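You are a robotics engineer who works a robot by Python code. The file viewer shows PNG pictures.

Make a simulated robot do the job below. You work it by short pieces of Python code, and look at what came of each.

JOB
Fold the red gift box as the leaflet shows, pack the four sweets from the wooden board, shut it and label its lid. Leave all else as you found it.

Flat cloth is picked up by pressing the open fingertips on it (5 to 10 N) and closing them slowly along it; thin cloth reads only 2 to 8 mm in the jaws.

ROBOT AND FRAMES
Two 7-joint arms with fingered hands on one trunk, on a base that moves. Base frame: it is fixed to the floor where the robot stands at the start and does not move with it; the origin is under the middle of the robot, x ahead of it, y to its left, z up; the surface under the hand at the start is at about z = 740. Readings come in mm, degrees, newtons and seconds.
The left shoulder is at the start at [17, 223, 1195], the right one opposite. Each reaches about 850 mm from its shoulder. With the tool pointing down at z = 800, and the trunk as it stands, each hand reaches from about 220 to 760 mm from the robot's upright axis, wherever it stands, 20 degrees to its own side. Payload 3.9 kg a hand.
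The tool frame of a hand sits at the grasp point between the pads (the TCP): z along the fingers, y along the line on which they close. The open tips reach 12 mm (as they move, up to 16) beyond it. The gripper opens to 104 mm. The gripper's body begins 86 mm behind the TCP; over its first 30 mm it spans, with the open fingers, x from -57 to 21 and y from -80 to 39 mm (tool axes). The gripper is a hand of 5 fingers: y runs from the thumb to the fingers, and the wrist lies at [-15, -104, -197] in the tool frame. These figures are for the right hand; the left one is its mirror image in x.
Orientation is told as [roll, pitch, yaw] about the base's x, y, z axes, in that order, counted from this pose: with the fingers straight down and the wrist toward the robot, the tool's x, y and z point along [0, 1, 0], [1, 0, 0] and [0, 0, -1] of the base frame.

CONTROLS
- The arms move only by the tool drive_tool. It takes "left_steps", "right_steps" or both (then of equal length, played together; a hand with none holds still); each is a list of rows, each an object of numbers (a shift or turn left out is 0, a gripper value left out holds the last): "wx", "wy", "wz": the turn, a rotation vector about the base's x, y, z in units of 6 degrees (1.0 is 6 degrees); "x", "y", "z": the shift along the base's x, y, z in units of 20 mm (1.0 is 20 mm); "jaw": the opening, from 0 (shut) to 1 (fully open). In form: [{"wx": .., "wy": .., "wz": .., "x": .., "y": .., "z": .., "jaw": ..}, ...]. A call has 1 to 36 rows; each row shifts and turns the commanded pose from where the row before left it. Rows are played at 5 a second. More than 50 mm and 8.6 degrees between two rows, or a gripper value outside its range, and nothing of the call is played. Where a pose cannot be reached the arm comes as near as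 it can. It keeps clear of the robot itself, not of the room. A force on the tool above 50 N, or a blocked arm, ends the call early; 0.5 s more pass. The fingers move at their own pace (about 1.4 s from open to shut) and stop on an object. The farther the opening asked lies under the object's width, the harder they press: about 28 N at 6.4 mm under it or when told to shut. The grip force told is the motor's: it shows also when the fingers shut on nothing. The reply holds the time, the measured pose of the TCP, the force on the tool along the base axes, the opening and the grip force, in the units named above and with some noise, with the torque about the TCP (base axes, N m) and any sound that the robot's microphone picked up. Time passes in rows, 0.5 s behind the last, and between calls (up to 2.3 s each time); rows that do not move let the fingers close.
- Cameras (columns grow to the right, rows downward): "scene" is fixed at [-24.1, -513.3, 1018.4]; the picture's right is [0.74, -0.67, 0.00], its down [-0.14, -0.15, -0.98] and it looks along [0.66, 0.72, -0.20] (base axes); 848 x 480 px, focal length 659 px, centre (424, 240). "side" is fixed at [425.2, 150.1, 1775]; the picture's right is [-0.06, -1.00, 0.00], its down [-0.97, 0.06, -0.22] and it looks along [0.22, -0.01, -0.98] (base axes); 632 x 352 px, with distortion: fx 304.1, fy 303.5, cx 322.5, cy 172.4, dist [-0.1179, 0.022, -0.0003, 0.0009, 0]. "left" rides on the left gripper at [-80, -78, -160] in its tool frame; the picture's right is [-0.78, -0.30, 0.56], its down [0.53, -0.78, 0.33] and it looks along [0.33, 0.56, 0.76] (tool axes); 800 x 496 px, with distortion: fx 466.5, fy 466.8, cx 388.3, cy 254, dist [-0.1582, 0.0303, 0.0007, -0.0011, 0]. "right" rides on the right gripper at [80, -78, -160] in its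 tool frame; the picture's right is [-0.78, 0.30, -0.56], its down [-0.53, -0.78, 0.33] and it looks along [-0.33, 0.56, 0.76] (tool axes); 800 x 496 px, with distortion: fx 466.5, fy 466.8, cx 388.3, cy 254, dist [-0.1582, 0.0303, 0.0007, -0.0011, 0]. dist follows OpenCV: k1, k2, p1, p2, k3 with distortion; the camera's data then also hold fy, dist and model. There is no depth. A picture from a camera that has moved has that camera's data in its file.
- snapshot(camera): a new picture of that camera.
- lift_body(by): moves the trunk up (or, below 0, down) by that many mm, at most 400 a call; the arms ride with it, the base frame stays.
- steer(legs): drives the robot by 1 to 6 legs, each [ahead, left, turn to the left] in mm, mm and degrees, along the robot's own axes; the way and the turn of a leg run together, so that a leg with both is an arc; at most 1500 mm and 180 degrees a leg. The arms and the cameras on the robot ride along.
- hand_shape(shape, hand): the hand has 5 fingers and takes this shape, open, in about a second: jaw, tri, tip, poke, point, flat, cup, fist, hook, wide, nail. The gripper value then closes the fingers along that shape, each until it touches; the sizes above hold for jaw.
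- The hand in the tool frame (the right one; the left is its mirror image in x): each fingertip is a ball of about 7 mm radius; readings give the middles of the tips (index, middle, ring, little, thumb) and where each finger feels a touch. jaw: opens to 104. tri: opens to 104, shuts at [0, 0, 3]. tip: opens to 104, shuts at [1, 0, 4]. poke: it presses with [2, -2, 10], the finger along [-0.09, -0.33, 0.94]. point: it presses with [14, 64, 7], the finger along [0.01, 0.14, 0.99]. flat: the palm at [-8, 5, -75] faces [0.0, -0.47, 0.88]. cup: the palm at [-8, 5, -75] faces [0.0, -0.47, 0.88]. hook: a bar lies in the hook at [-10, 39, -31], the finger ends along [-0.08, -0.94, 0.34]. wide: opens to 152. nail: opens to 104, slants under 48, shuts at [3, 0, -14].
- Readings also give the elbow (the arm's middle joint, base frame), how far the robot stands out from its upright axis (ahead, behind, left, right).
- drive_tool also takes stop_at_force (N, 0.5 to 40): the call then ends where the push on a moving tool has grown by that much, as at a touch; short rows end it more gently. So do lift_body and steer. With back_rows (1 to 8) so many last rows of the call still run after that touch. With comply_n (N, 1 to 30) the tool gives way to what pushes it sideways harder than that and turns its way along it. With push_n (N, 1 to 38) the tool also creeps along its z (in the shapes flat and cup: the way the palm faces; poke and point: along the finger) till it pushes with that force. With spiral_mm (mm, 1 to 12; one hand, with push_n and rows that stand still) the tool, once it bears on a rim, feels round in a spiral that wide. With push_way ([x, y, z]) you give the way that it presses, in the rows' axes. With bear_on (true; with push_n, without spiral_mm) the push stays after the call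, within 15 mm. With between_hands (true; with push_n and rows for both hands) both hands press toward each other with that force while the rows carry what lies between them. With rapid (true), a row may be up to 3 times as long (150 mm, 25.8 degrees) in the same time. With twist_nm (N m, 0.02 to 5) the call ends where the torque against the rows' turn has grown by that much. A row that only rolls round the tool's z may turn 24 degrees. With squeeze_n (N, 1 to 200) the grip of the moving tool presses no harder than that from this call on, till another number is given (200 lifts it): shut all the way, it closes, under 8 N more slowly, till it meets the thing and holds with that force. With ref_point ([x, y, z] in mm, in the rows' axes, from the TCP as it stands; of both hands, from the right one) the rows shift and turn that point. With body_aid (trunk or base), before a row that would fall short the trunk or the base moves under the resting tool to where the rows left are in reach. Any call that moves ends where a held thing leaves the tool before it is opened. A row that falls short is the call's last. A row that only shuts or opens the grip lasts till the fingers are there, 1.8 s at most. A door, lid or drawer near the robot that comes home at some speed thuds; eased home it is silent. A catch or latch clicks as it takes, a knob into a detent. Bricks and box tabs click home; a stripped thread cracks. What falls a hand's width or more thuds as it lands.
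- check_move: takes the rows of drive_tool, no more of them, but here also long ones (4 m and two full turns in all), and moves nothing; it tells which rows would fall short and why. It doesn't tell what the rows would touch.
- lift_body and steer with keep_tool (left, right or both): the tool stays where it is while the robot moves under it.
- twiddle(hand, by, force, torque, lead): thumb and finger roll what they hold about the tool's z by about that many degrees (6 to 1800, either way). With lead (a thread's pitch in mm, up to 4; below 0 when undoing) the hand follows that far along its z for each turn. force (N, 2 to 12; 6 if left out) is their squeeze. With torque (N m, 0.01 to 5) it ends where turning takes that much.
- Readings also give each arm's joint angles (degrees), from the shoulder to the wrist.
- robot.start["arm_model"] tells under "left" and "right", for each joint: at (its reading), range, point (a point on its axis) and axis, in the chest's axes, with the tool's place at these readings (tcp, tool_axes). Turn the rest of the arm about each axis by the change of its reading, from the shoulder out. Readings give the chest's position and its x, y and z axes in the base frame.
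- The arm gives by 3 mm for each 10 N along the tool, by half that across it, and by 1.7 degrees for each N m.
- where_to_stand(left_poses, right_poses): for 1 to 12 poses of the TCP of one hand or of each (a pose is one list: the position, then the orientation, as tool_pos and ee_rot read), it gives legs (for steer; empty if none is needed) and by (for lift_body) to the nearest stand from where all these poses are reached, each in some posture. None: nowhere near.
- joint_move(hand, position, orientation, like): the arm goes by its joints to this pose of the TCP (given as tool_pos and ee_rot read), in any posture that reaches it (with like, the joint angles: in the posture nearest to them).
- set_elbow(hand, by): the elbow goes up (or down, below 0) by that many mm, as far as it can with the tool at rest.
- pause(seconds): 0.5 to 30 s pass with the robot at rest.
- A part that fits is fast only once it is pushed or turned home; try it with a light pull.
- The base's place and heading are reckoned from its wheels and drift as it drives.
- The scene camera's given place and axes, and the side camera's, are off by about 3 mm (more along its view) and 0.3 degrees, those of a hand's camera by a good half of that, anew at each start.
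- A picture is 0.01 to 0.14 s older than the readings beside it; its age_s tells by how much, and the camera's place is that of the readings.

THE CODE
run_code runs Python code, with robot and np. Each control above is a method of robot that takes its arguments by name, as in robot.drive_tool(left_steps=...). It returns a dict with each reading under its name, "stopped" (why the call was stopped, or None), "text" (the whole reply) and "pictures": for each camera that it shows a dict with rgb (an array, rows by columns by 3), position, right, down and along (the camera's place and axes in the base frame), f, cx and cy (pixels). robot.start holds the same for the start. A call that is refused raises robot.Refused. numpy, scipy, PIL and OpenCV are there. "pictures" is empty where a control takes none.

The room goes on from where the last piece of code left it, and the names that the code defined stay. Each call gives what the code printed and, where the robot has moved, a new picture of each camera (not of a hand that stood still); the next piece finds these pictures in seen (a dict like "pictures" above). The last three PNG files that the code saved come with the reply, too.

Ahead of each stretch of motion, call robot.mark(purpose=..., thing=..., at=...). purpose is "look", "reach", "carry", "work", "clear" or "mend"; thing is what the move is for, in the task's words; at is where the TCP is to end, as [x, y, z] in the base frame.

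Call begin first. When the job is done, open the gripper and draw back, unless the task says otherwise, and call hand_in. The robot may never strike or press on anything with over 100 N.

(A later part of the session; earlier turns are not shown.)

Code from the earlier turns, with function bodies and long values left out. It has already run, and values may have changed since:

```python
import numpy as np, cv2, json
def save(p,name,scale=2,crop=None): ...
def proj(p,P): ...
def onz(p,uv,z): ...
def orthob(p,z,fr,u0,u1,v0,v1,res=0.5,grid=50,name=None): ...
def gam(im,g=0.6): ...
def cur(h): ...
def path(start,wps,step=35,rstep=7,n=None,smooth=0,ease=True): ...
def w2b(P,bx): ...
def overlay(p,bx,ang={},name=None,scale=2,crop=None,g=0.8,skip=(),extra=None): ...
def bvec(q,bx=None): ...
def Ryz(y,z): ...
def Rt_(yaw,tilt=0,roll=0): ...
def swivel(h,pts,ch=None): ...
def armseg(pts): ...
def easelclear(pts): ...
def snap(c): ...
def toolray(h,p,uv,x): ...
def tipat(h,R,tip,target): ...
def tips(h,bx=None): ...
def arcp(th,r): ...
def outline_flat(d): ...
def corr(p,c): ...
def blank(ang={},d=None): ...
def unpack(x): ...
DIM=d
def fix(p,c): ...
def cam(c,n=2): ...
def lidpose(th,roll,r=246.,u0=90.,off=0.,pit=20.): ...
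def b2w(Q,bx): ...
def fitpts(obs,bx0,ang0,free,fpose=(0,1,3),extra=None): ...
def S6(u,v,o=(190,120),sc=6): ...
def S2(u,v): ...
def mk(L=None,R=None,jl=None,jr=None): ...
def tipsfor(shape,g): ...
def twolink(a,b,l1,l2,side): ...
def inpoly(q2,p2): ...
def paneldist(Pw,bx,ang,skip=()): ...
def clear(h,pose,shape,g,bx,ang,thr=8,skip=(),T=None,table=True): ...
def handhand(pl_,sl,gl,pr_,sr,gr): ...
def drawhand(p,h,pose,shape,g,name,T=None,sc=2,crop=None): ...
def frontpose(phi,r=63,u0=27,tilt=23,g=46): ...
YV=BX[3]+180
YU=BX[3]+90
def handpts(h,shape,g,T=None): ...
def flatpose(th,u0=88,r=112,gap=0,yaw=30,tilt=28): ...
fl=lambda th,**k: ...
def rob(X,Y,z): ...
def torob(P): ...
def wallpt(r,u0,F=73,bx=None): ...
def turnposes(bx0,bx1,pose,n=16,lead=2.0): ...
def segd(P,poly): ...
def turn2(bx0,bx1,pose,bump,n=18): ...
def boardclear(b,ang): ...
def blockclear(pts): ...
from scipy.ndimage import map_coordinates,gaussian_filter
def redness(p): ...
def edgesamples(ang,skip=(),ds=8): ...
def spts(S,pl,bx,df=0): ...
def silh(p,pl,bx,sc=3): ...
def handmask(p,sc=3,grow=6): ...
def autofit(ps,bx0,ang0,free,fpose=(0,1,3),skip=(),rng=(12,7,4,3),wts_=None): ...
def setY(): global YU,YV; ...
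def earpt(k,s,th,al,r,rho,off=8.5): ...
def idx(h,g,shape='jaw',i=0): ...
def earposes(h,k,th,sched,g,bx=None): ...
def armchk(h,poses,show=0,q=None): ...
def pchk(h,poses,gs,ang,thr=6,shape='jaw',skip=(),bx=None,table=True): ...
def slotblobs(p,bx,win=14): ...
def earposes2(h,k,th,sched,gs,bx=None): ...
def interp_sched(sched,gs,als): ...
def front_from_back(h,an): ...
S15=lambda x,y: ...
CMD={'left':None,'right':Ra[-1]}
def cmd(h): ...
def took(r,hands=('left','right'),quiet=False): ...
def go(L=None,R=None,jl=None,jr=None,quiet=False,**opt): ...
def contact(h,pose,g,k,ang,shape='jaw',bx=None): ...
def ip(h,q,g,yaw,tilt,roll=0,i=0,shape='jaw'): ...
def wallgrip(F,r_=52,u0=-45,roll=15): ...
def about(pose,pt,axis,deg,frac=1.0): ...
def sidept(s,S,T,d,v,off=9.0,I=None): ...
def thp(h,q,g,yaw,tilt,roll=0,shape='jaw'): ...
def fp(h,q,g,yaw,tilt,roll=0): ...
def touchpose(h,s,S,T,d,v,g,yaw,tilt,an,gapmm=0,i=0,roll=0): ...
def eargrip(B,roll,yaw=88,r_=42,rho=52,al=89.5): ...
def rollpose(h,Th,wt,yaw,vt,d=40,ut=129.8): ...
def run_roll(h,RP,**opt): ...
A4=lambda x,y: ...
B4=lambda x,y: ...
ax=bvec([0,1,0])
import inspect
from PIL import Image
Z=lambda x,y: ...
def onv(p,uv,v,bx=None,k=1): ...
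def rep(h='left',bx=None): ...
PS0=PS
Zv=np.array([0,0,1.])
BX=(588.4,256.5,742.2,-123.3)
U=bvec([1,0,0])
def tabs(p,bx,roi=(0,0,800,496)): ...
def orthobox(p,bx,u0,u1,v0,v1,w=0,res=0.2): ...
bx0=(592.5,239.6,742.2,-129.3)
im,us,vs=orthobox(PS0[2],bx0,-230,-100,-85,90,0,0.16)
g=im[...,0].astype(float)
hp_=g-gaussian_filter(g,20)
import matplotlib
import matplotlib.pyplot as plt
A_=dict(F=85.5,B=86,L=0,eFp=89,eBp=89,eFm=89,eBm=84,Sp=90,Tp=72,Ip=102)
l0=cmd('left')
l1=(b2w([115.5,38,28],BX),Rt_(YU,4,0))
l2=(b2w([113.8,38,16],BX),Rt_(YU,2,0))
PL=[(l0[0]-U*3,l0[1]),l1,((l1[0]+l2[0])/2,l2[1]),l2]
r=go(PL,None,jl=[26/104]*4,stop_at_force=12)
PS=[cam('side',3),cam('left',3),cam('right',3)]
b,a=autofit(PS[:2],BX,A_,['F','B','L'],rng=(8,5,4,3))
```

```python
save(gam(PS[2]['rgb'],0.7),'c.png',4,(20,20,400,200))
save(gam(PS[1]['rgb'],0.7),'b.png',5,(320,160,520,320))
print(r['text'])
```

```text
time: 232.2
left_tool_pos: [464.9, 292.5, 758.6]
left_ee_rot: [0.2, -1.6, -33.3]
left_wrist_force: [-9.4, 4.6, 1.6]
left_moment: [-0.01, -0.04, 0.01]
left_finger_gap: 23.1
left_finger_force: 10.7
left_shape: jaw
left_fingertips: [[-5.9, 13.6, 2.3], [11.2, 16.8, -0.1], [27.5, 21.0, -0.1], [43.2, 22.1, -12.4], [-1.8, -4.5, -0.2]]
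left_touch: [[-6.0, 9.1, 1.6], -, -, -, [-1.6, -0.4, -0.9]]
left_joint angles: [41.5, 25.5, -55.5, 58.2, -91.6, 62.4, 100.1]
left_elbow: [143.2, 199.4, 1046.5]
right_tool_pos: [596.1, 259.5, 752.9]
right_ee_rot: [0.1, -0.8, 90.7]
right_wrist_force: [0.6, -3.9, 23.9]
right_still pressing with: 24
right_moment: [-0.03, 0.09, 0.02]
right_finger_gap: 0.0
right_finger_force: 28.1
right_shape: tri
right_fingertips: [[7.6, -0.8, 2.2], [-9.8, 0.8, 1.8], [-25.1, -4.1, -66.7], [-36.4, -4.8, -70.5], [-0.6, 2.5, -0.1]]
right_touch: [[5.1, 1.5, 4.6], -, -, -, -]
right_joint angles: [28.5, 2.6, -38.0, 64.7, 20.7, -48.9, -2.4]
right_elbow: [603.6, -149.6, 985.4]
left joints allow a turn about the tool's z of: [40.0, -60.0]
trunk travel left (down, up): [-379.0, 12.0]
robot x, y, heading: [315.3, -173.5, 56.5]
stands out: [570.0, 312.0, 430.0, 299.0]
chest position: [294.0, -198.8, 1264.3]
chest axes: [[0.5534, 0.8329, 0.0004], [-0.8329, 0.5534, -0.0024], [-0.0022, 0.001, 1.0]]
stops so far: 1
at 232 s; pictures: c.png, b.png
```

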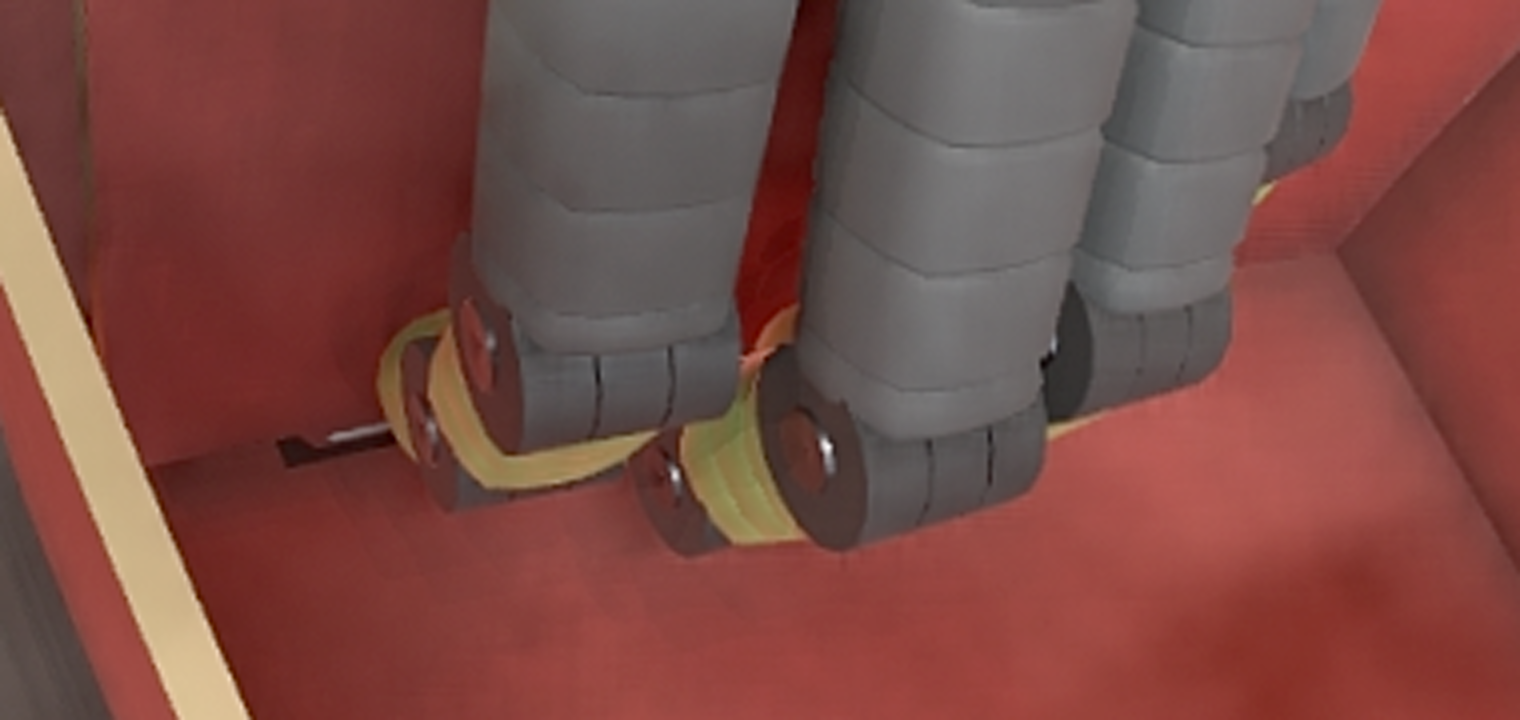

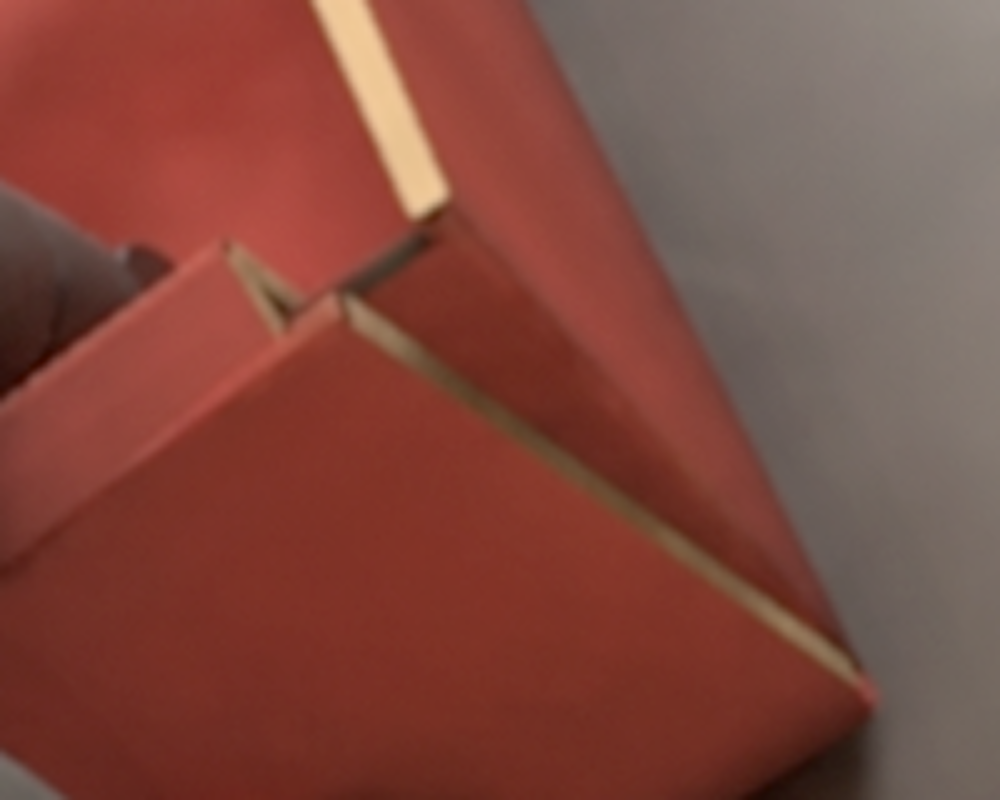

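```python
BX=(587.5,256.0,742.2,-123.2);setY();U=bvec([1,0,0]);V=bvec([0,1,0])
A_=dict(F=85.5,B=85,L=0,eFp=89,eBp=89,eFm=89,eBm=84,Sp=90,Tp=60,Ip=121)
print(tips('left'))
lp=cur('left');res=[]
for yaw in (45,60,75,90):
  for tilt in (0,12,24,36):
    for roll in (-24,-12,0,12):
      for v in (-20,-32,-44):
        p=ip('right',[114.5,v,89],0,yaw,tilt,roll,0,'tri')
        hh=handhand(lp,'jaw',14,p,'tri',0);c=clear('right',p,'tri',0,BX,A_,thr=40,skip=('Sp','Tp','Ip','eBp','eFp'))
        T=w2b(p[0]+tipsfor('tri',0)@p[1].T,BX)
        res.append((min(hh[0],c[0][0] if c else 40),yaw,tilt,roll,v,hh,c[0] if c else None,T[[1,4]].round().tolist()))
res.sort(key=lambda x:-x[0])
for x in res[:25]: print(x)
```

```text
[[108.9  42.5  14.5]
 [105.8  25.4  17. ]
 [101.5   9.1  17.2]
 [100.8  -6.5  29.6]
 [127.1  38.4  16.5]]
(6, 90, 36, -24, -44, (6, 'palm', 'f0'), (6, 'f3', 'L'), [[111.0, -60.0, 94.0], [100.0, -51.0, 84.0]])
(5, 75, 36, -24, -44, (5, 'palm', 'f0'), (13, 'f3', 'L'), [[107.0, -58.0, 94.0], [99.0, -47.0, 84.0]])
(4, 75, 12, -24, -44, (4, 'palm', 'th'), (6, 'f3', 'L'), [[109.0, -59.0, 95.0], [98.0, -47.0, 90.0]])
(4, 75, 24, -24, -44, (4, 'palm', 'th'), (9, 'f3', 'L'), [[108.0, -59.0, 95.0], [98.0, -47.0, 87.0]])
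(4, 90, 24, -24, -44, (4, 'palm', 'f0'), (6, 'f3', 'L'), [[112.0, -60.0, 95.0], [100.0, -51.0, 87.0]])
(3, 75, 0, -24, -44, (5, 'palm', 'f0'), (3, 'f3', 'Wp'), [[110.0, -59.0, 95.0], [99.0, -47.0, 93.0]])
(3, 90, 12, -24, -44, (3, 'palm', 'f0'), (6, 'f3', 'Wp'), [[113.0, -60.0, 95.0], [99.0, -51.0, 90.0]])
(1, 60, 36, -12, -44, (1, 'palm', 'th'), (8, 'f3', 'L'), [[105.0, -58.0, 91.0], [99.0, -44.0, 82.0]])
(1, 75, 0, -12, -32, (1, 'palm', 'th'), (2, 'f3', 'Wp'), [[110.0, -48.0, 92.0], [98.0, -36.0, 91.0]])
(1, 75, 24, -12, -32, (1, 'palm', 'th'), (8, 'f3', 'L'), [[109.0, -48.0, 92.0], [99.0, -36.0, 85.0]])
(0, 60, 0, -24, -44, (0, 'palm', 'th'), (2, 'f3', 'L'), [[107.0, -58.0, 95.0], [98.0, -43.0, 93.0]])
(0, 60, 24, -12, -44, (0, 'palm', 'th'), (2, 'f3', 'L'), [[105.0, -58.0, 92.0], [98.0, -43.0, 85.0]])
(0, 75, 12, -12, -32, (0, 'palm', 'th'), (5, 'f3', 'L'), [[110.0, -48.0, 92.0], [98.0, -36.0, 88.0]])
(0, 75, 36, -12, -32, (0, 'palm', 'f0'), (11, 'f3', 'L'), [[108.0, -48.0, 91.0], [100.0, -36.0, 82.0]])
(0, 90, 0, -24, -44, (0, 'palm', 'f0'), (6, 'f3', 'Wp'), [[115.0, -60.0, 95.0], [100.0, -51.0, 93.0]])
(0, 90, 24, -12, -32, (0, 'palm', 'f0'), (5, 'f3', 'L'), [[113.0, -49.0, 92.0], [100.0, -40.0, 85.0]])
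(0, 90, 36, -12, -32, (0, 'palm', 'f0'), (5, 'f3', 'L'), [[113.0, -49.0, 91.0], [101.0, -40.0, 82.0]])
(-1, 75, 36, -12, -44, (11, 'palm', 'th'), (-1, 'f3', 'L'), [[108.0, -60.0, 91.0], [100.0, -48.0, 82.0]])
(-1, 75, 36, 0, -32, (5, 'palm', 'f0'), (-1, 'f3', 'L'), [[110.0, -48.0, 89.0], [101.0, -37.0, 81.0]])
(-1, 90, 12, -12, -32, (-1, 'palm', 'f0'), (5, 'f3', 'Wp'), [[114.0, -49.0, 92.0], [100.0, -40.0, 88.0]])
(-2, 60, 12, 0, -32, (-2, 'palm', 'th'), (-2, 'f3', 'L'), [[106.0, -47.0, 89.0], [98.0, -32.0, 87.0]])
(-2, 60, 24, 0, -32, (-2, 'palm', 'th'), (3, 'f3', 'L'), [[106.0, -47.0, 89.0], [99.0, -32.0, 84.0]])
(-2, 60, 36, 0, -32, (-2, 'f3', 'th'), (7, 'f3', 'L'), [[106.0, -47.0, 89.0], [100.0, -33.0, 81.0]])
(-3, 45, 24, 0, -44, (-3, 'palm', 'th'), (0, 'f3', 'L'), [[103.0, -56.0, 89.0], [99.0, -40.0, 84.0]])
(-3, 45, 36, 0, -44, (-3, 'palm', 'th'), (6, 'f3', 'L'), [[103.0, -56.0, 89.0], [100.0, -41.0, 81.0]])
at 232 s; pictures: none, as the robot has not moved
```

```python
res=[]
for g in (30,60,90):
 for yaw in (55,65,75,85):
  for tilt in (10,20,30,40):
    for roll in (-15,-5,5):
      for v in (-34,-42,-50):
        p=ip('right',[114.5,v,89],g,yaw,tilt,roll,0,'tri')
        hh=handhand(lp,'jaw',14,p,'tri',g);c=clear('right',p,'tri',g,BX,A_,thr=40,skip=('Sp','Tp','Ip','eBp','eFp'))
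        T=w2b(p[0]+tipsfor('tri',g)@p[1].T,BX)
        res.append((min(hh[0],c[0][0] if c else 40),g,yaw,tilt,roll,v,hh,c[0] if c else None,T[[1,4]].round().tolist()))
res.sort(key=lambda x:-x[0])
for x in res[:30]: print(x)
```

```text
(13, 90, 55, 10, -15, -50, (13, 'palm', 'f0'), (15, 'f1', 'L'), [[104.0, -63.0, 93.0], [25.0, 3.0, 74.0]])
(13, 90, 55, 20, -5, -50, (16, 'palm', 'f0'), (13, 'f3', 'L'), [[104.0, -64.0, 90.0], [29.0, 0.0, 55.0]])
(12, 90, 55, 20, 5, -42, (13, 'palm', 'f0'), (12, 'f3', 'L'), [[105.0, -56.0, 87.0], [29.0, 8.0, 53.0]])
(12, 90, 55, 30, -5, -50, (12, 'palm', 'f0'), (15, 'f1', 'L'), [[104.0, -64.0, 90.0], [35.0, -4.0, 38.0]])
(11, 60, 55, 10, -15, -42, (11, 'palm', 'f0'), (18, 'f3', 'L'), [[104.0, -55.0, 93.0], [50.0, -6.0, 79.0]])
(11, 90, 55, 10, -5, -42, (11, 'palm', 'f0'), (17, 'f3', 'L'), [[105.0, -56.0, 90.0], [25.0, 11.0, 72.0]])
(11, 90, 65, 20, -15, -50, (11, 'palm', 'f0'), (12, 'f3', 'L'), [[106.0, -64.0, 93.0], [21.0, -15.0, 56.0]])
(10, 60, 55, 10, -15, -50, (16, 'f3', 'th'), (10, 'f3', 'L'), [[104.0, -63.0, 93.0], [50.0, -14.0, 79.0]])
(10, 60, 55, 20, -15, -50, (10, 'f3', 'th'), (15, 'f3', 'L'), [[104.0, -63.0, 93.0], [52.0, -15.0, 66.0]])
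(10, 60, 65, 10, -15, -42, (10, 'palm', 'f0'), (11, 'f3', 'L'), [[107.0, -57.0, 93.0], [44.0, -18.0, 79.0]])
(10, 60, 65, 40, -15, -50, (10, 'palm', 'f0'), (11, 'f3', 'L'), [[105.0, -64.0, 92.0], [58.0, -32.0, 43.0]])
(10, 90, 55, 10, 5, -42, (15, 'palm', 'f0'), (10, 'f3', 'L'), [[105.0, -56.0, 87.0], [25.0, 11.0, 71.0]])
(10, 90, 55, 30, 5, -42, (10, 'palm', 'f0'), (14, 'f3', 'L'), [[106.0, -56.0, 87.0], [36.0, 3.0, 37.0]])
(9, 60, 55, 10, -5, -42, (15, 'f3', 'th'), (9, 'f3', 'L'), [[105.0, -56.0, 90.0], [50.0, -6.0, 78.0]])
(9, 60, 55, 10, 5, -34, (11, 'palm', 'f0'), (9, 'f3', 'L'), [[105.0, -48.0, 87.0], [50.0, 2.0, 76.0]])
(9, 60, 55, 20, -5, -42, (9, 'f3', 'th'), (13, 'f3', 'L'), [[104.0, -56.0, 90.0], [52.0, -8.0, 65.0]])
(9, 60, 55, 20, 5, -34, (9, 'palm', 'f0'), (12, 'f3', 'L'), [[105.0, -48.0, 87.0], [52.0, -0.0, 64.0]])
(9, 60, 55, 40, -5, -50, (9, 'f3', 'th'), (11, 'f3', 'L'), [[104.0, -64.0, 90.0], [62.0, -23.0, 42.0]])
(9, 60, 65, 30, -15, -50, (12, 'palm', 'f0'), (9, 'f3', 'L'), [[106.0, -64.0, 92.0], [51.0, -29.0, 54.0]])
(9, 90, 55, 10, -5, -50, (19, 'palm', 'f0'), (9, 'f3', 'L'), [[105.0, -64.0, 90.0], [25.0, 3.0, 72.0]])
(9, 90, 55, 20, -15, -50, (9, 'palm', 'f0'), (16, 'f1', 'L'), [[104.0, -63.0, 93.0], [29.0, 1.0, 56.0]])
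(9, 90, 65, 10, -15, -50, (13, 'palm', 'f0'), (9, 'f3', 'L'), [[107.0, -65.0, 93.0], [18.0, -13.0, 74.0]])
(9, 90, 65, 20, -5, -42, (9, 'palm', 'f0'), (10, 'f3', 'L'), [[107.0, -57.0, 90.0], [22.0, -7.0, 55.0]])
(8, 30, 65, 20, -15, -42, (8, 'f3', 'th'), (9, 'f3', 'L'), [[106.0, -56.0, 93.0], [72.0, -31.0, 76.0]])
(8, 60, 55, 10, -5, -34, (8, 'palm', 'f0'), (17, 'f3', 'L'), [[105.0, -48.0, 90.0], [50.0, 2.0, 78.0]])
(8, 60, 55, 20, -15, -42, (8, 'palm', 'f0'), (23, 'f3', 'L'), [[104.0, -55.0, 93.0], [52.0, -7.0, 66.0]])
(8, 60, 55, 30, -5, -50, (8, 'f3', 'th'), (8, 'f3', 'L'), [[104.0, -64.0, 90.0], [56.0, -19.0, 53.0]])
(8, 60, 55, 40, 5, -42, (8, 'f3', 'th'), (9, 'f3', 'L'), [[106.0, -57.0, 87.0], [63.0, -16.0, 41.0]])
(8, 60, 65, 20, -15, -42, (8, 'palm', 'f0'), (14, 'f3', 'L'), [[106.0, -56.0, 93.0], [47.0, -19.0, 66.0]])
(8, 60, 65, 40, -5, -42, (9, 'palm', 'f0'), (8, 'f3', 'L'), [[107.0, -57.0, 90.0], [58.0, -25.0, 42.0]])
at 232 s; pictures: none, as the robot has not moved
```

```python
hov=ip('right',[113.5,-48,99],88,55,18,-7,0,'tri');print(w2b(hov[0],BX))
CMD['right']=None;r0=cur('right')
w1=(b2w([-3,-7,40],BX),r0[1]);w2=(b2w([35,-14,88],BX),Rt_(YV+50,12,-4))
PR=path(r0,[w1,w2,hov],step=24,rstep=6,smooth=1);n=len(PR);print(n)
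gs=np.clip(np.arange(n)*15.0,0,88);gs[-1]=88
pchk('right',PR,gs,A_,thr=10,shape='tri');armchk('right',PR)
print([handhand(lp,'jaw',14,p,'tri',g)[0] for p,g in zip(PR,gs)],gs)
```

```text
[ 68.09832385 -25.38209258  87.37855145]
7
  right 6 [ 68. -25.  87.] [(9, 'f0', 'Ip'), (9, 'f0', 'Tp')]
right err 0.0 rack 552 easel 263 block 154 qend [ 32.   4. -44.  70.  38. -37. -25.] elbow [ 192. -230.  995.]
[42, 37, 28, 20, 15, 13, 17] [ 0. 15. 30. 45. 60. 75. 88.]
at 232 s; pictures: none, as the robot has not moved
```

```python
l0=cmd('left');PL=[(l0[0]+U*2,l0[1]),(l0[0]+U*4,l0[1])]
PR=path(cmd('right'),[w1,w2,hov],step=22,rstep=6,smooth=1);n=len(PR);gs=np.clip(np.arange(n)*15.0,0,88);gs[-1]=88
robot.mark(purpose='reach',thing='top of the left wall of the gift box',at=hov[0].tolist())
r=go(PL,PR,jr=list(gs/104));rep();print(tips('right'))
PS=[cam('side',3),cam('left',3),cam('right',3)]
b,a=autofit(PS[:2],BX,A_,['F','B','L'],rng=(8,5,4,3))
overlay(PS[2],b,a,'a.png',2)
```

```text
t 234.5 stopped None
  left [468.3, 291.6, 760.2] [0.1, -2.1, -33.6] F [-0.4, 0.9, 0.9] gap 22.7 gf 0.6 q [41.0, 26.0, -55.0, 59.0, -91.0, 62.0, 100.0]
  right [544.9, 308.1, 822.1] [-6.8, -16.7, 111.7] F [-0.4, 0.5, -0.5] gap 88.5 gf 0.0 q [31.0, 4.0, -44.0, 71.0, 36.0, -39.0, -23.0]
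  > left_touch: [[-6.7, 15.4, 4.2], [11.1, 14.2, 4.9], -, -, [-0.1, -8.7, 3.7]]
  > left joints allow a turn about the tool's z of: [40.0, -70.0]
  > right joints allow a turn about the tool's z of: [20.0, -80.0]
  > stops so far: 1
left F [ 0.83 -0.53  0.9 ] M [ 0.02 -0.02 -0.01] tcp [119.2  35.5  18. ]
right F [ 0.61 -0.2  -0.5 ] M [-0.02 -0.04  0.  ] tcp [ 64.2 -20.3  79.9]
 y [ 21.7  22.2  21.   18.5 -14.9] tips [[97.4, 41.5, 14.8], [96.8, 24.8, 14.8], [98.1, 8.1, 18.9], [100.9, -7.7, 30.2], [134.0, 35.8, 14.3]]
 touch [[-6.7, 15.4, 4.2], [11.1, 14.2, 4.9], None, None, [-0.1, -8.7, 3.7]]
[[110.2 -42.   89.1]
 [ 99.8 -56.2  91.8]
 [ 35.3 -21.6 134.1]
 [ 26.  -28.7 140.8]
 [ 24.5   7.1  62.3]]
pose [ 582.9  260.1  742.2 -123.7    0.     0. ] {'F': 85.1, 'B': 84.9, 'L': -0.7} sd [0.4 0.3 0.1 0.6 0.8 1.2] n [239, 91] med 0.49
at 234 s; pictures: scene, right, left, side, a.png
```

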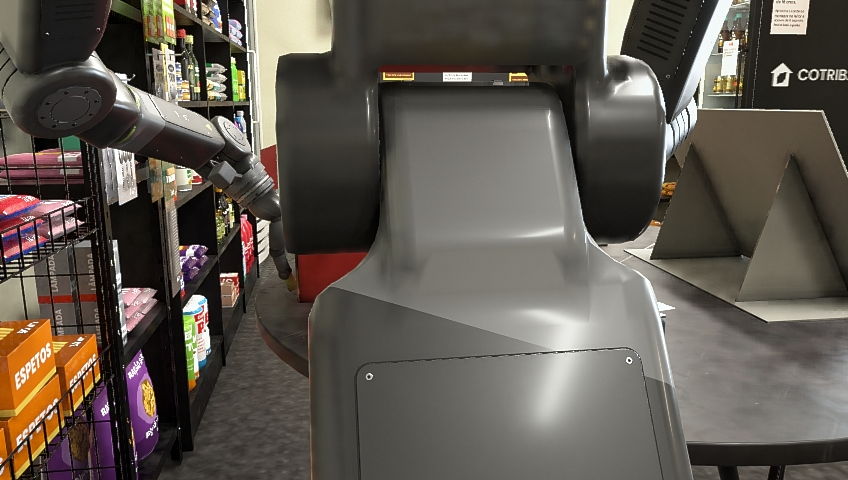

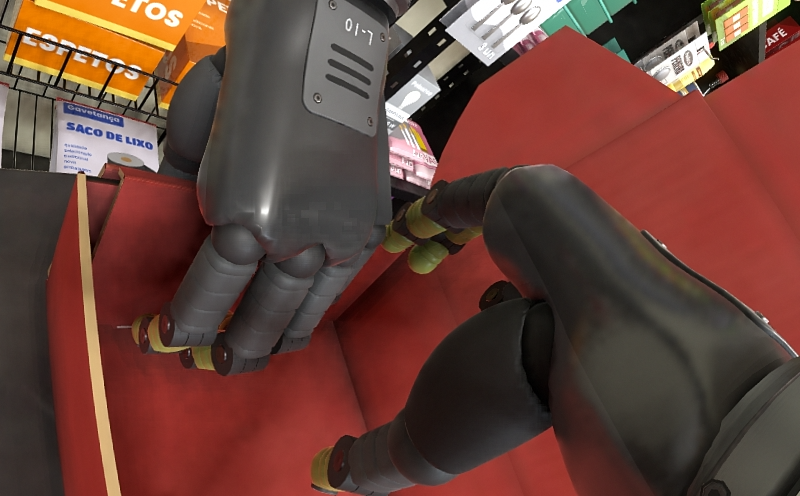

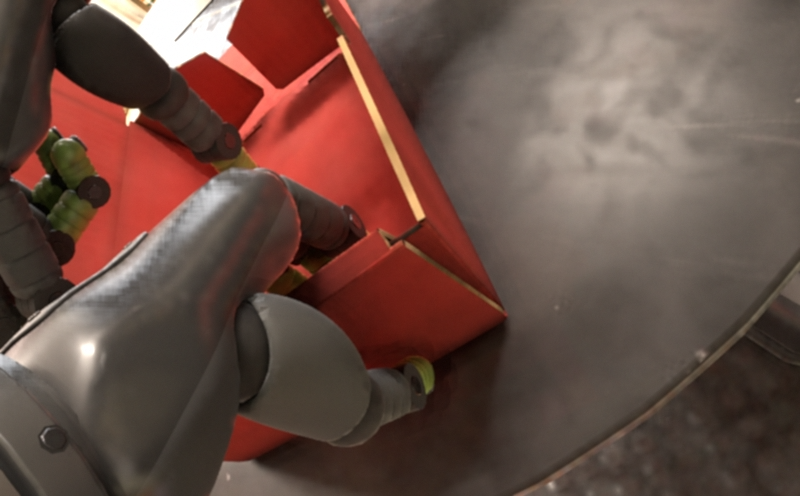

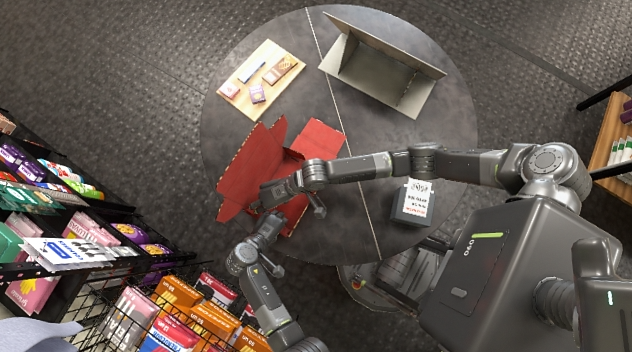

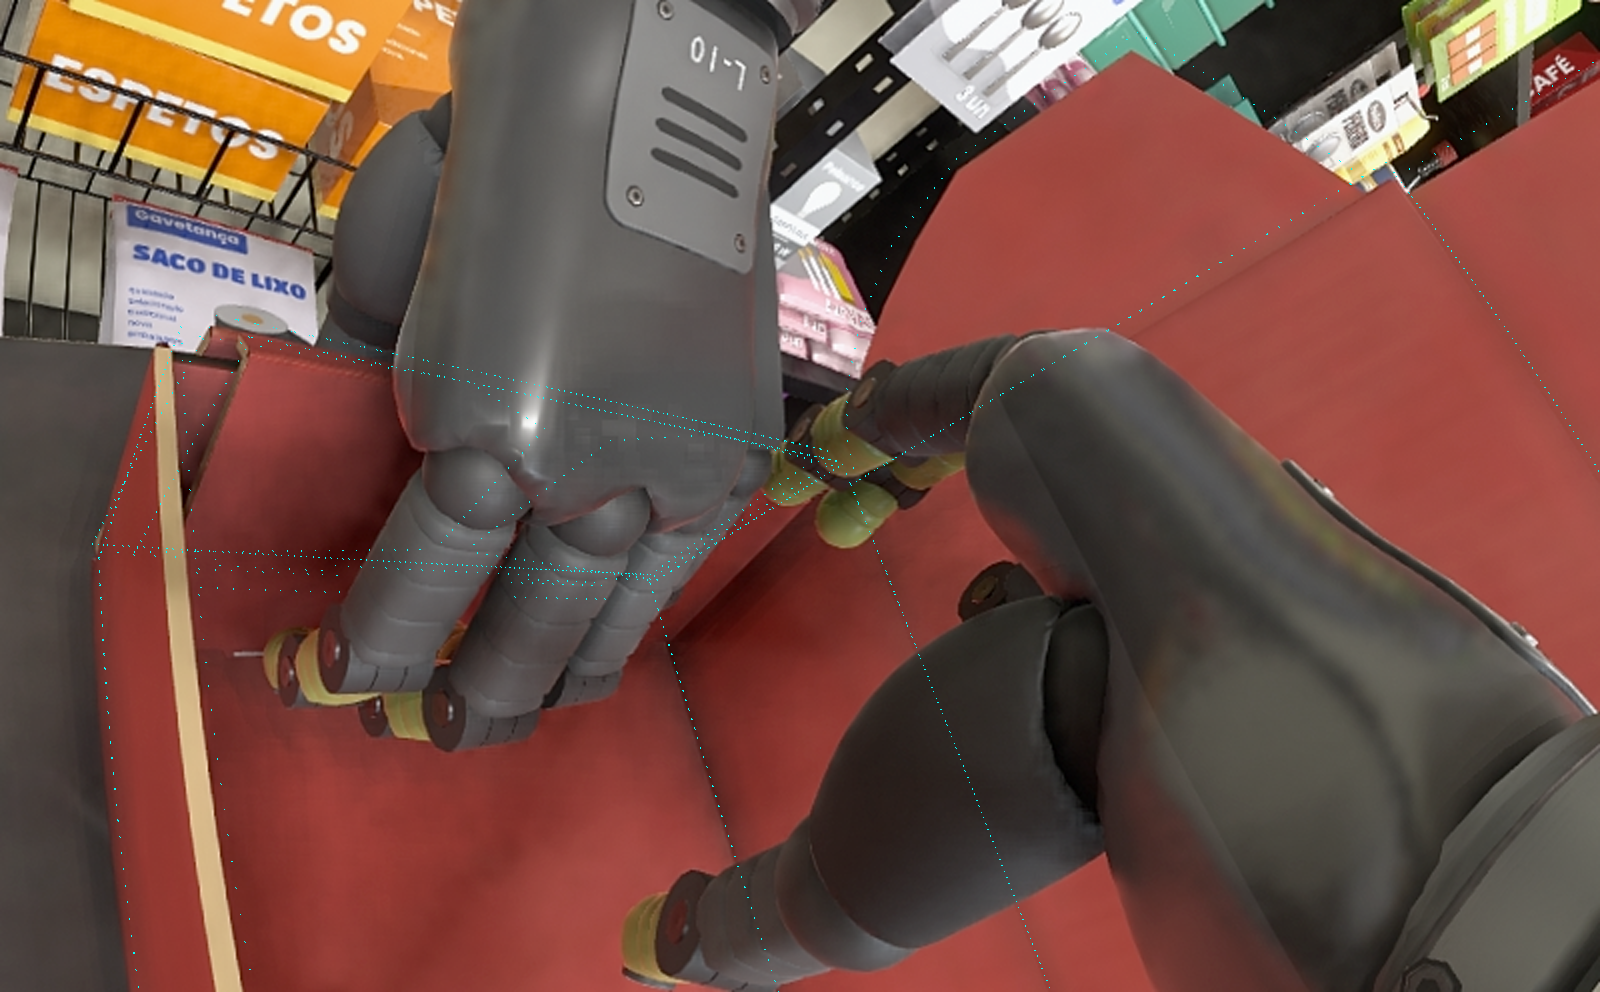

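```python
BX=(582.9,260.1,742.2,-123.7);setY();U=bvec([1,0,0]);V=bvec([0,1,0])
l0=cmd('left');r0=cmd('right');r1=(r0[0]+Zv*8+U*2-V*5,r0[1])
PL=[(l0[0]+U*k*0.5,l0[1]) for k in range(1,7)]+[(l0[0]+U*3,l0[1])]*2
robot.mark(purpose='work',thing='left inner wall of the gift box',at=PL[-1][0].tolist())
r=go(PL,path(r0,[r1],n=3),jl=[20/104,16/104,12/104,8/104,4/104,0,0,0]);rep();print(tips('right'))
```

```text
t 237.6 stopped None
  left [465.9, 292.6, 758.4] [0.1, -2.2, -33.8] F [0.9, -0.1, -0.5] gap 13.3 gf 28.3 q [41.0, 26.0, -55.0, 59.0, -91.0, 63.0, 100.0]
  right [548.3, 312.0, 830.1] [-7.0, -17.3, 111.5] F [0.3, -0.3, -0.9] gap 89.0 gf 0.0 q [32.0, 4.0, -44.0, 71.0, 37.0, -39.0, -23.0]
  > left_mean force: [0.19, -0.17, -0.05]
  > left_touch: [[-8.7, 10.0, 2.4], [10.2, 9.9, 2.1], [26.9, 9.2, -1.1], [41.3, 8.9, -11.1], [-1.3, 0.8, 0.5]]
  > right_mean force: [0.0, -0.12, 0.06]
  > left joints allow a turn about the tool's z of: [40.0, -70.0]
  > right joints allow a turn about the tool's z of: [30.0, -70.0]
  > stops so far: 1
left F [-0.8  -0.42 -0.5 ] M [ 0.01 -0.02 -0.03] tcp [115.4  37.9  16.2]
right F [-0.42  0.08 -0.9 ] M [0.   0.01 0.02] tcp [ 57.6 -24.   87.9]
 y [15.3 15.2 15.  15.6 -2.9] tips [[100.0, 45.7, 13.8], [100.1, 26.7, 15.3], [100.3, 11.5, 15.8], [100.2, -4.0, 29.1], [118.2, 38.8, 15.2]]
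 touch [[-8.7, 10.0, 2.4], [10.2, 9.9, 2.1], [26.9, 9.2, -1.1], [41.3, 8.9, -11.1], [-1.3, 0.8, 0.5]]
[[103.7 -45.4  97.6]
 [ 93.3 -59.6 100.4]
 [ 28.4 -25.  141.9]
 [ 19.  -32.  148.6]
 [ 16.9   3.7  68.7]]
at 238 s; pictures: scene, right, left, side
```

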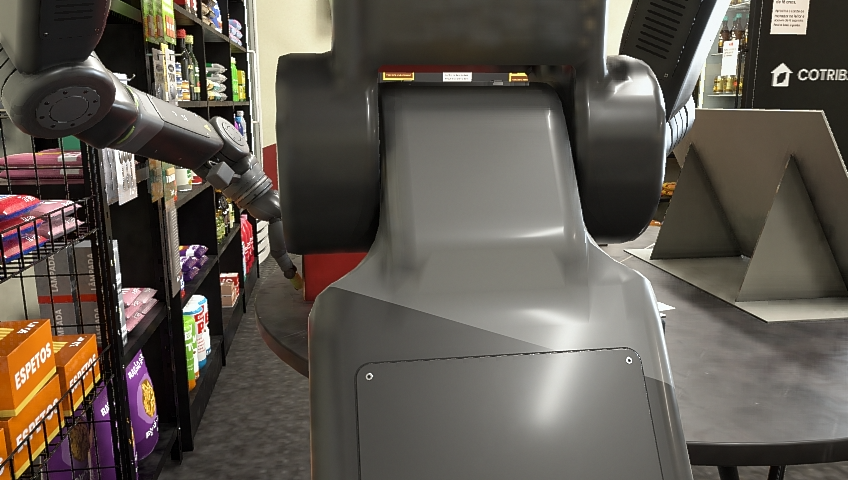

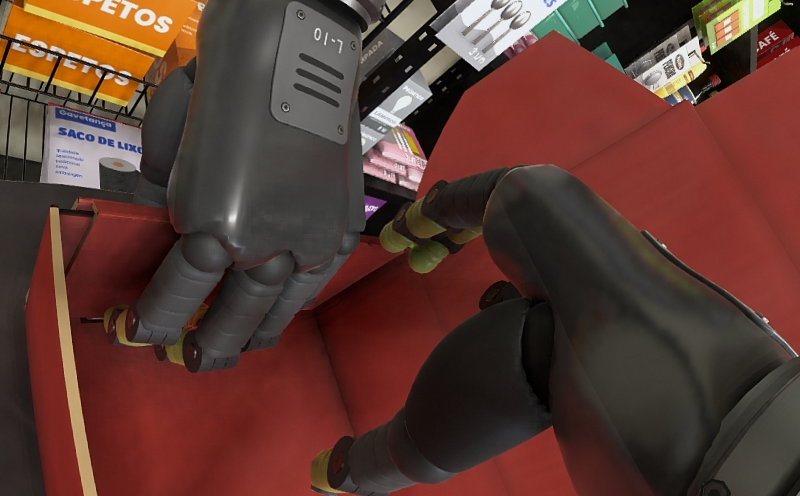

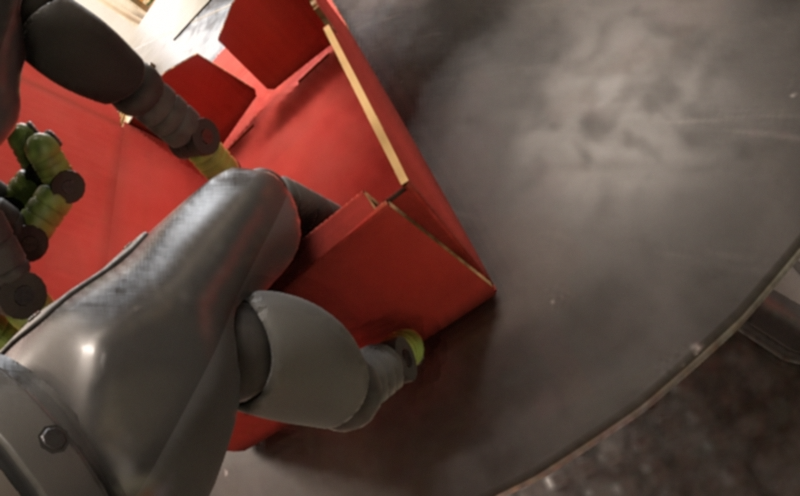

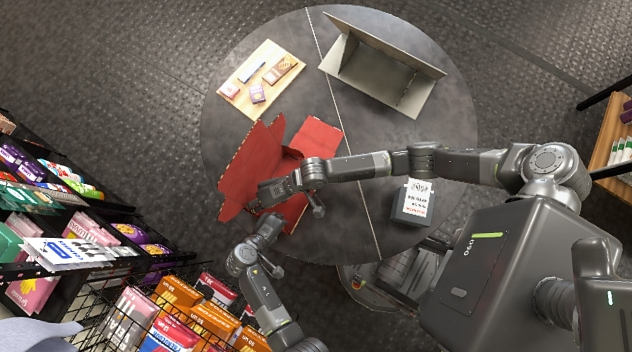

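```python
PS=[cam('side',3),cam('left',3),cam('right',3)]
b0=(BX[0]-9*U[0],BX[1]-9*U[1],BX[2],BX[3])
b,a=autofit(PS[:2],b0,A_,['F','B','L'],rng=(8,5,4,3))
b2,a2=autofit(PS[2:],b,a,[],fpose=(0,1),rng=(8,5,4,3))
print(tips('left',b),tips('right',b))
save(gam(PS[2]['rgb'],0.7),'a.png',4,(20,150,460,380))
overlay(PS[2],b,a,'b.png',4,(20,150,460,380))
save(gam(PS[1]['rgb'],0.7),'c.png',5,(320,150,520,310))
```

```text
pose [ 590.3  259.3  742.2 -121.8    0.     0. ] {'F': 84.6, 'B': 85.6, 'L': -1.3} sd [0.3 0.2 0.1 0.6 0.8 1.1] n [240, 93] med 0.47
pose [ 590.5  256.5  742.2 -121.8    0.     0. ] {} sd [0.6 0.5] n [72] med 0.72
[[108.1  45.5  13.8]
 [107.6  26.6  15.3]
 [107.3  11.4  15.8]
 [106.7  -4.1  29.1]
 [126.1  38.   15.2]] [[108.8 -45.7  97.6]
 [ 97.9 -59.5 100.4]
 [ 34.2 -22.7 141.9]
 [ 24.7 -29.4 148.6]
 [ 23.7   6.4  68.7]]
at 238 s; pictures: a.png, b.png, c.png
```

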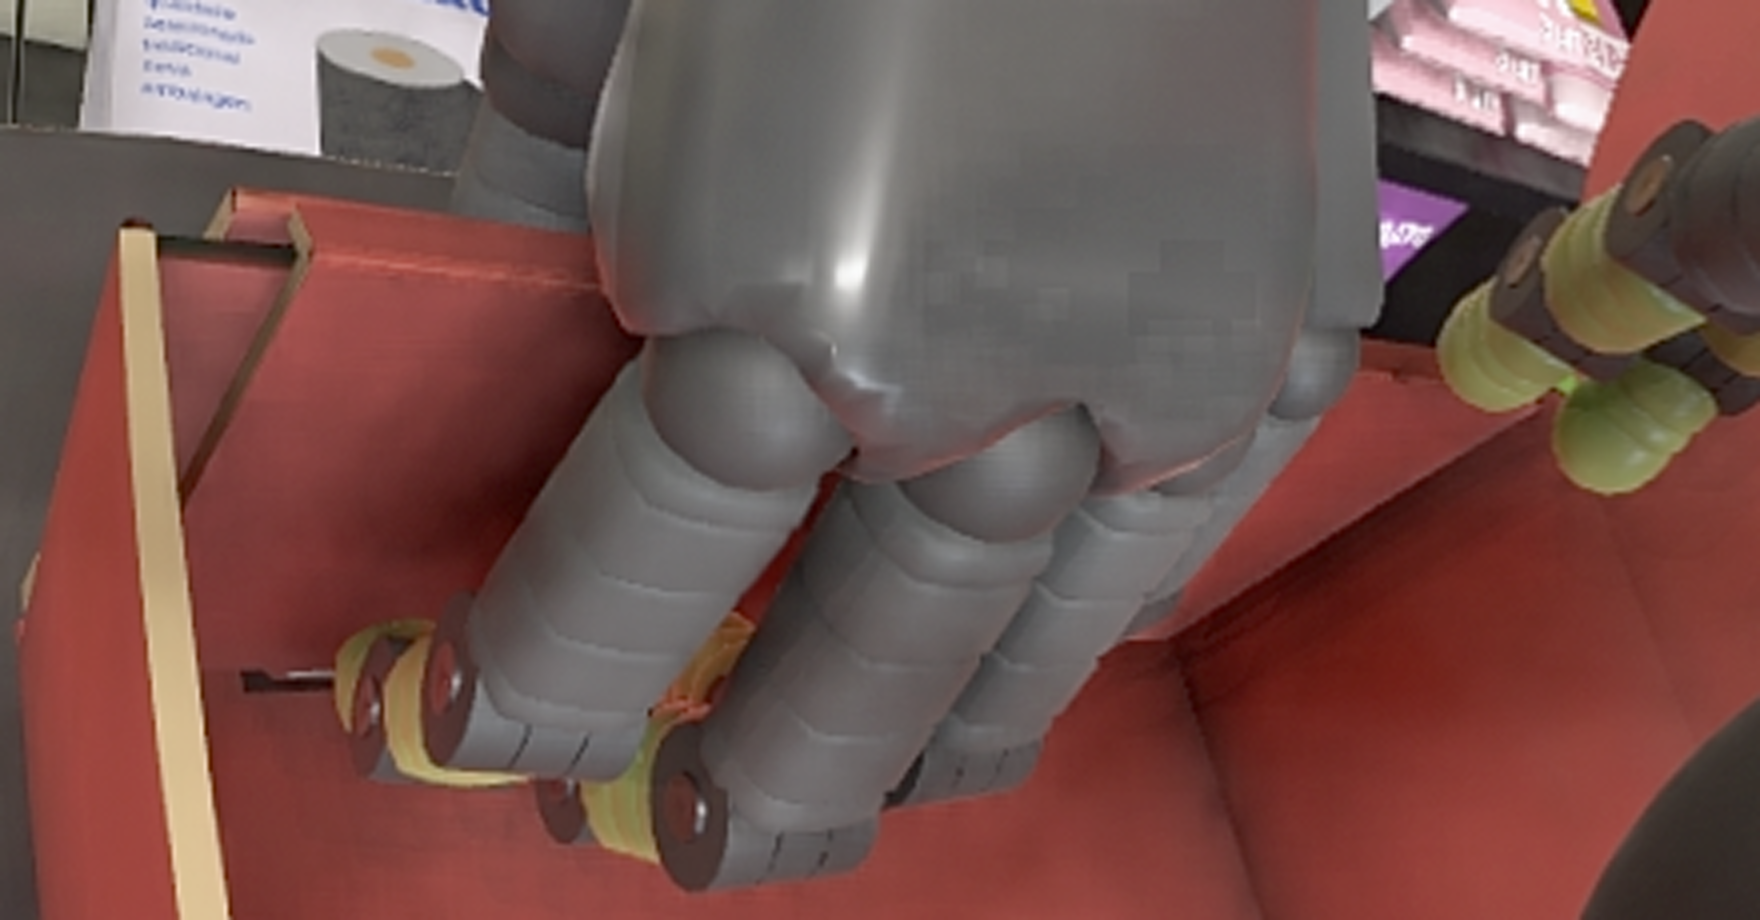

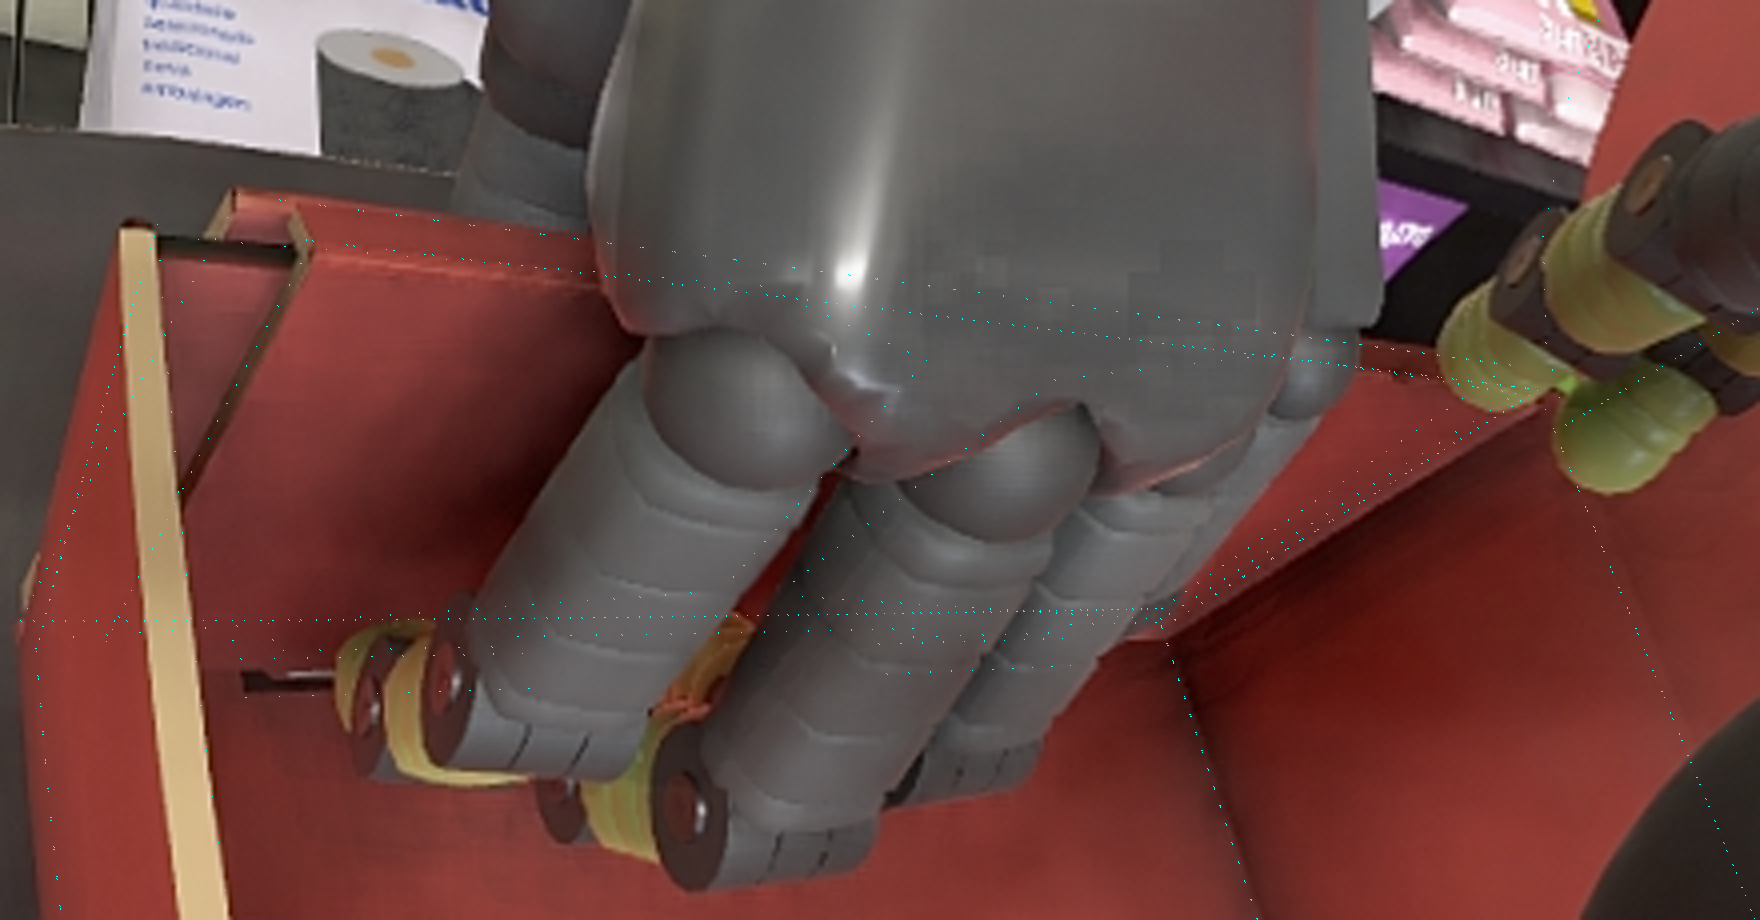

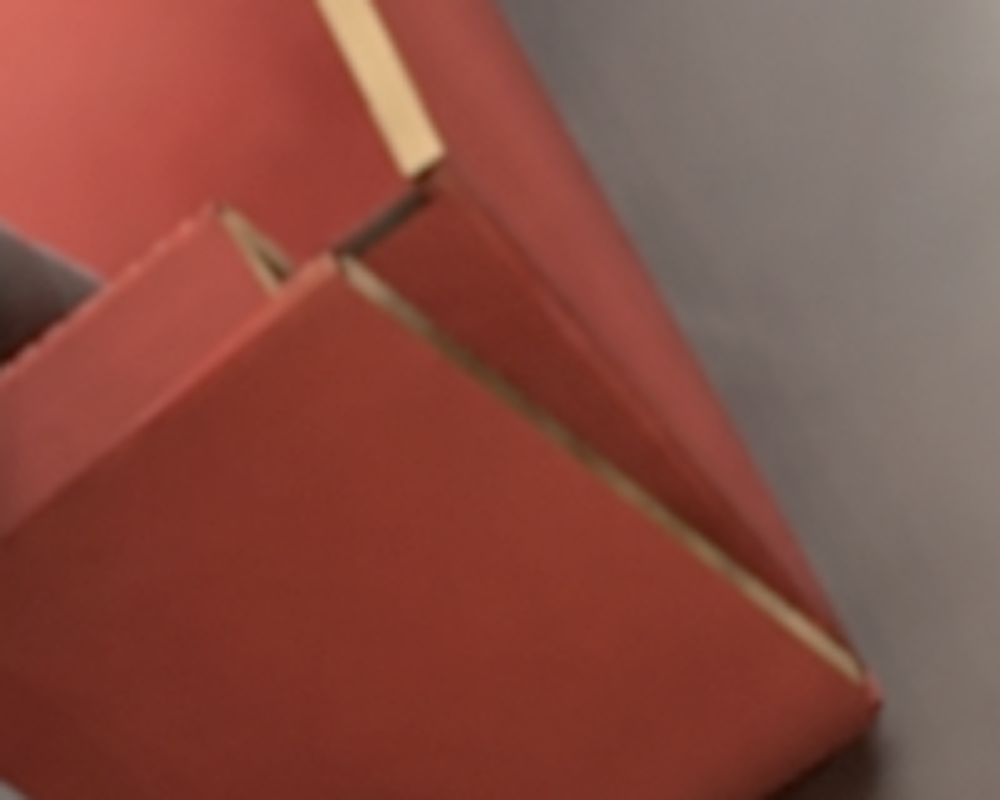

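```python
BX=tuple(b[:4]);setY();U=bvec([1,0,0]);V=bvec([0,1,0])
r0=cmd('right');ra=(r0[0]+U*4.6-V*2-Zv*1,r0[1]);PR=[ra]+[(ra[0]-Zv*k*2.5,ra[1]) for k in range(1,6)]
print([handhand(cur('left'),'jaw',14,(ra[0]-Zv*d,ra[1]),'tri',89) for d in (0,10,20)])
robot.mark(purpose='work',thing='top of the left wall of the gift box',at=(ra[0]-Zv*11).tolist())
r=go(None,PR,stop_at_force=5);rep('right')
```

```text
[(19, 'palm', 'f0'), (15, 'palm', 'f0'), (10, 'palm', 'f0')]
t 239.3 stopped None
  right [543.9, 317.7, 817.9] [-6.9, -17.4, 111.5] F [-0.2, 0.2, 3.3] gap 88.6 gf 0.1 q [32.0, 3.0, -44.0, 68.0, 37.0, -36.0, -25.0]
  > left_touch: [[-7.9, 9.9, 3.4], [11.3, 9.2, 1.5], [27.7, 9.1, -1.1], -, [-0.8, 1.6, 0.9]]
  > right_touch: [[10.9, 51.9, 7.8], -, -, -, -]
  > right joints allow a turn about the tool's z of: [20.0, -70.0]
  > stops so far: 1
left F [-0.16 -0.69  0.2 ] M [ 0.06 -0.02  0.  ] tcp [123.2  37.4  15.9]
right F [ 0.28 -0.06  3.3 ] M [-0.04 -0.11  0.  ] tcp [ 70.2 -25.2  75.7]
 y [ 52.   51.1  -6.3  -7.8 -52.7] tips [[116.4, -49.0, 86.0], [104.7, -62.0, 88.3], [40.8, -25.3, 129.7], [31.3, -32.0, 136.3], [30.5, 3.8, 56.4]]
 touch [[10.9, 51.9, 7.8], None, None, None, None]
at 239 s; pictures: scene, right, side
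```

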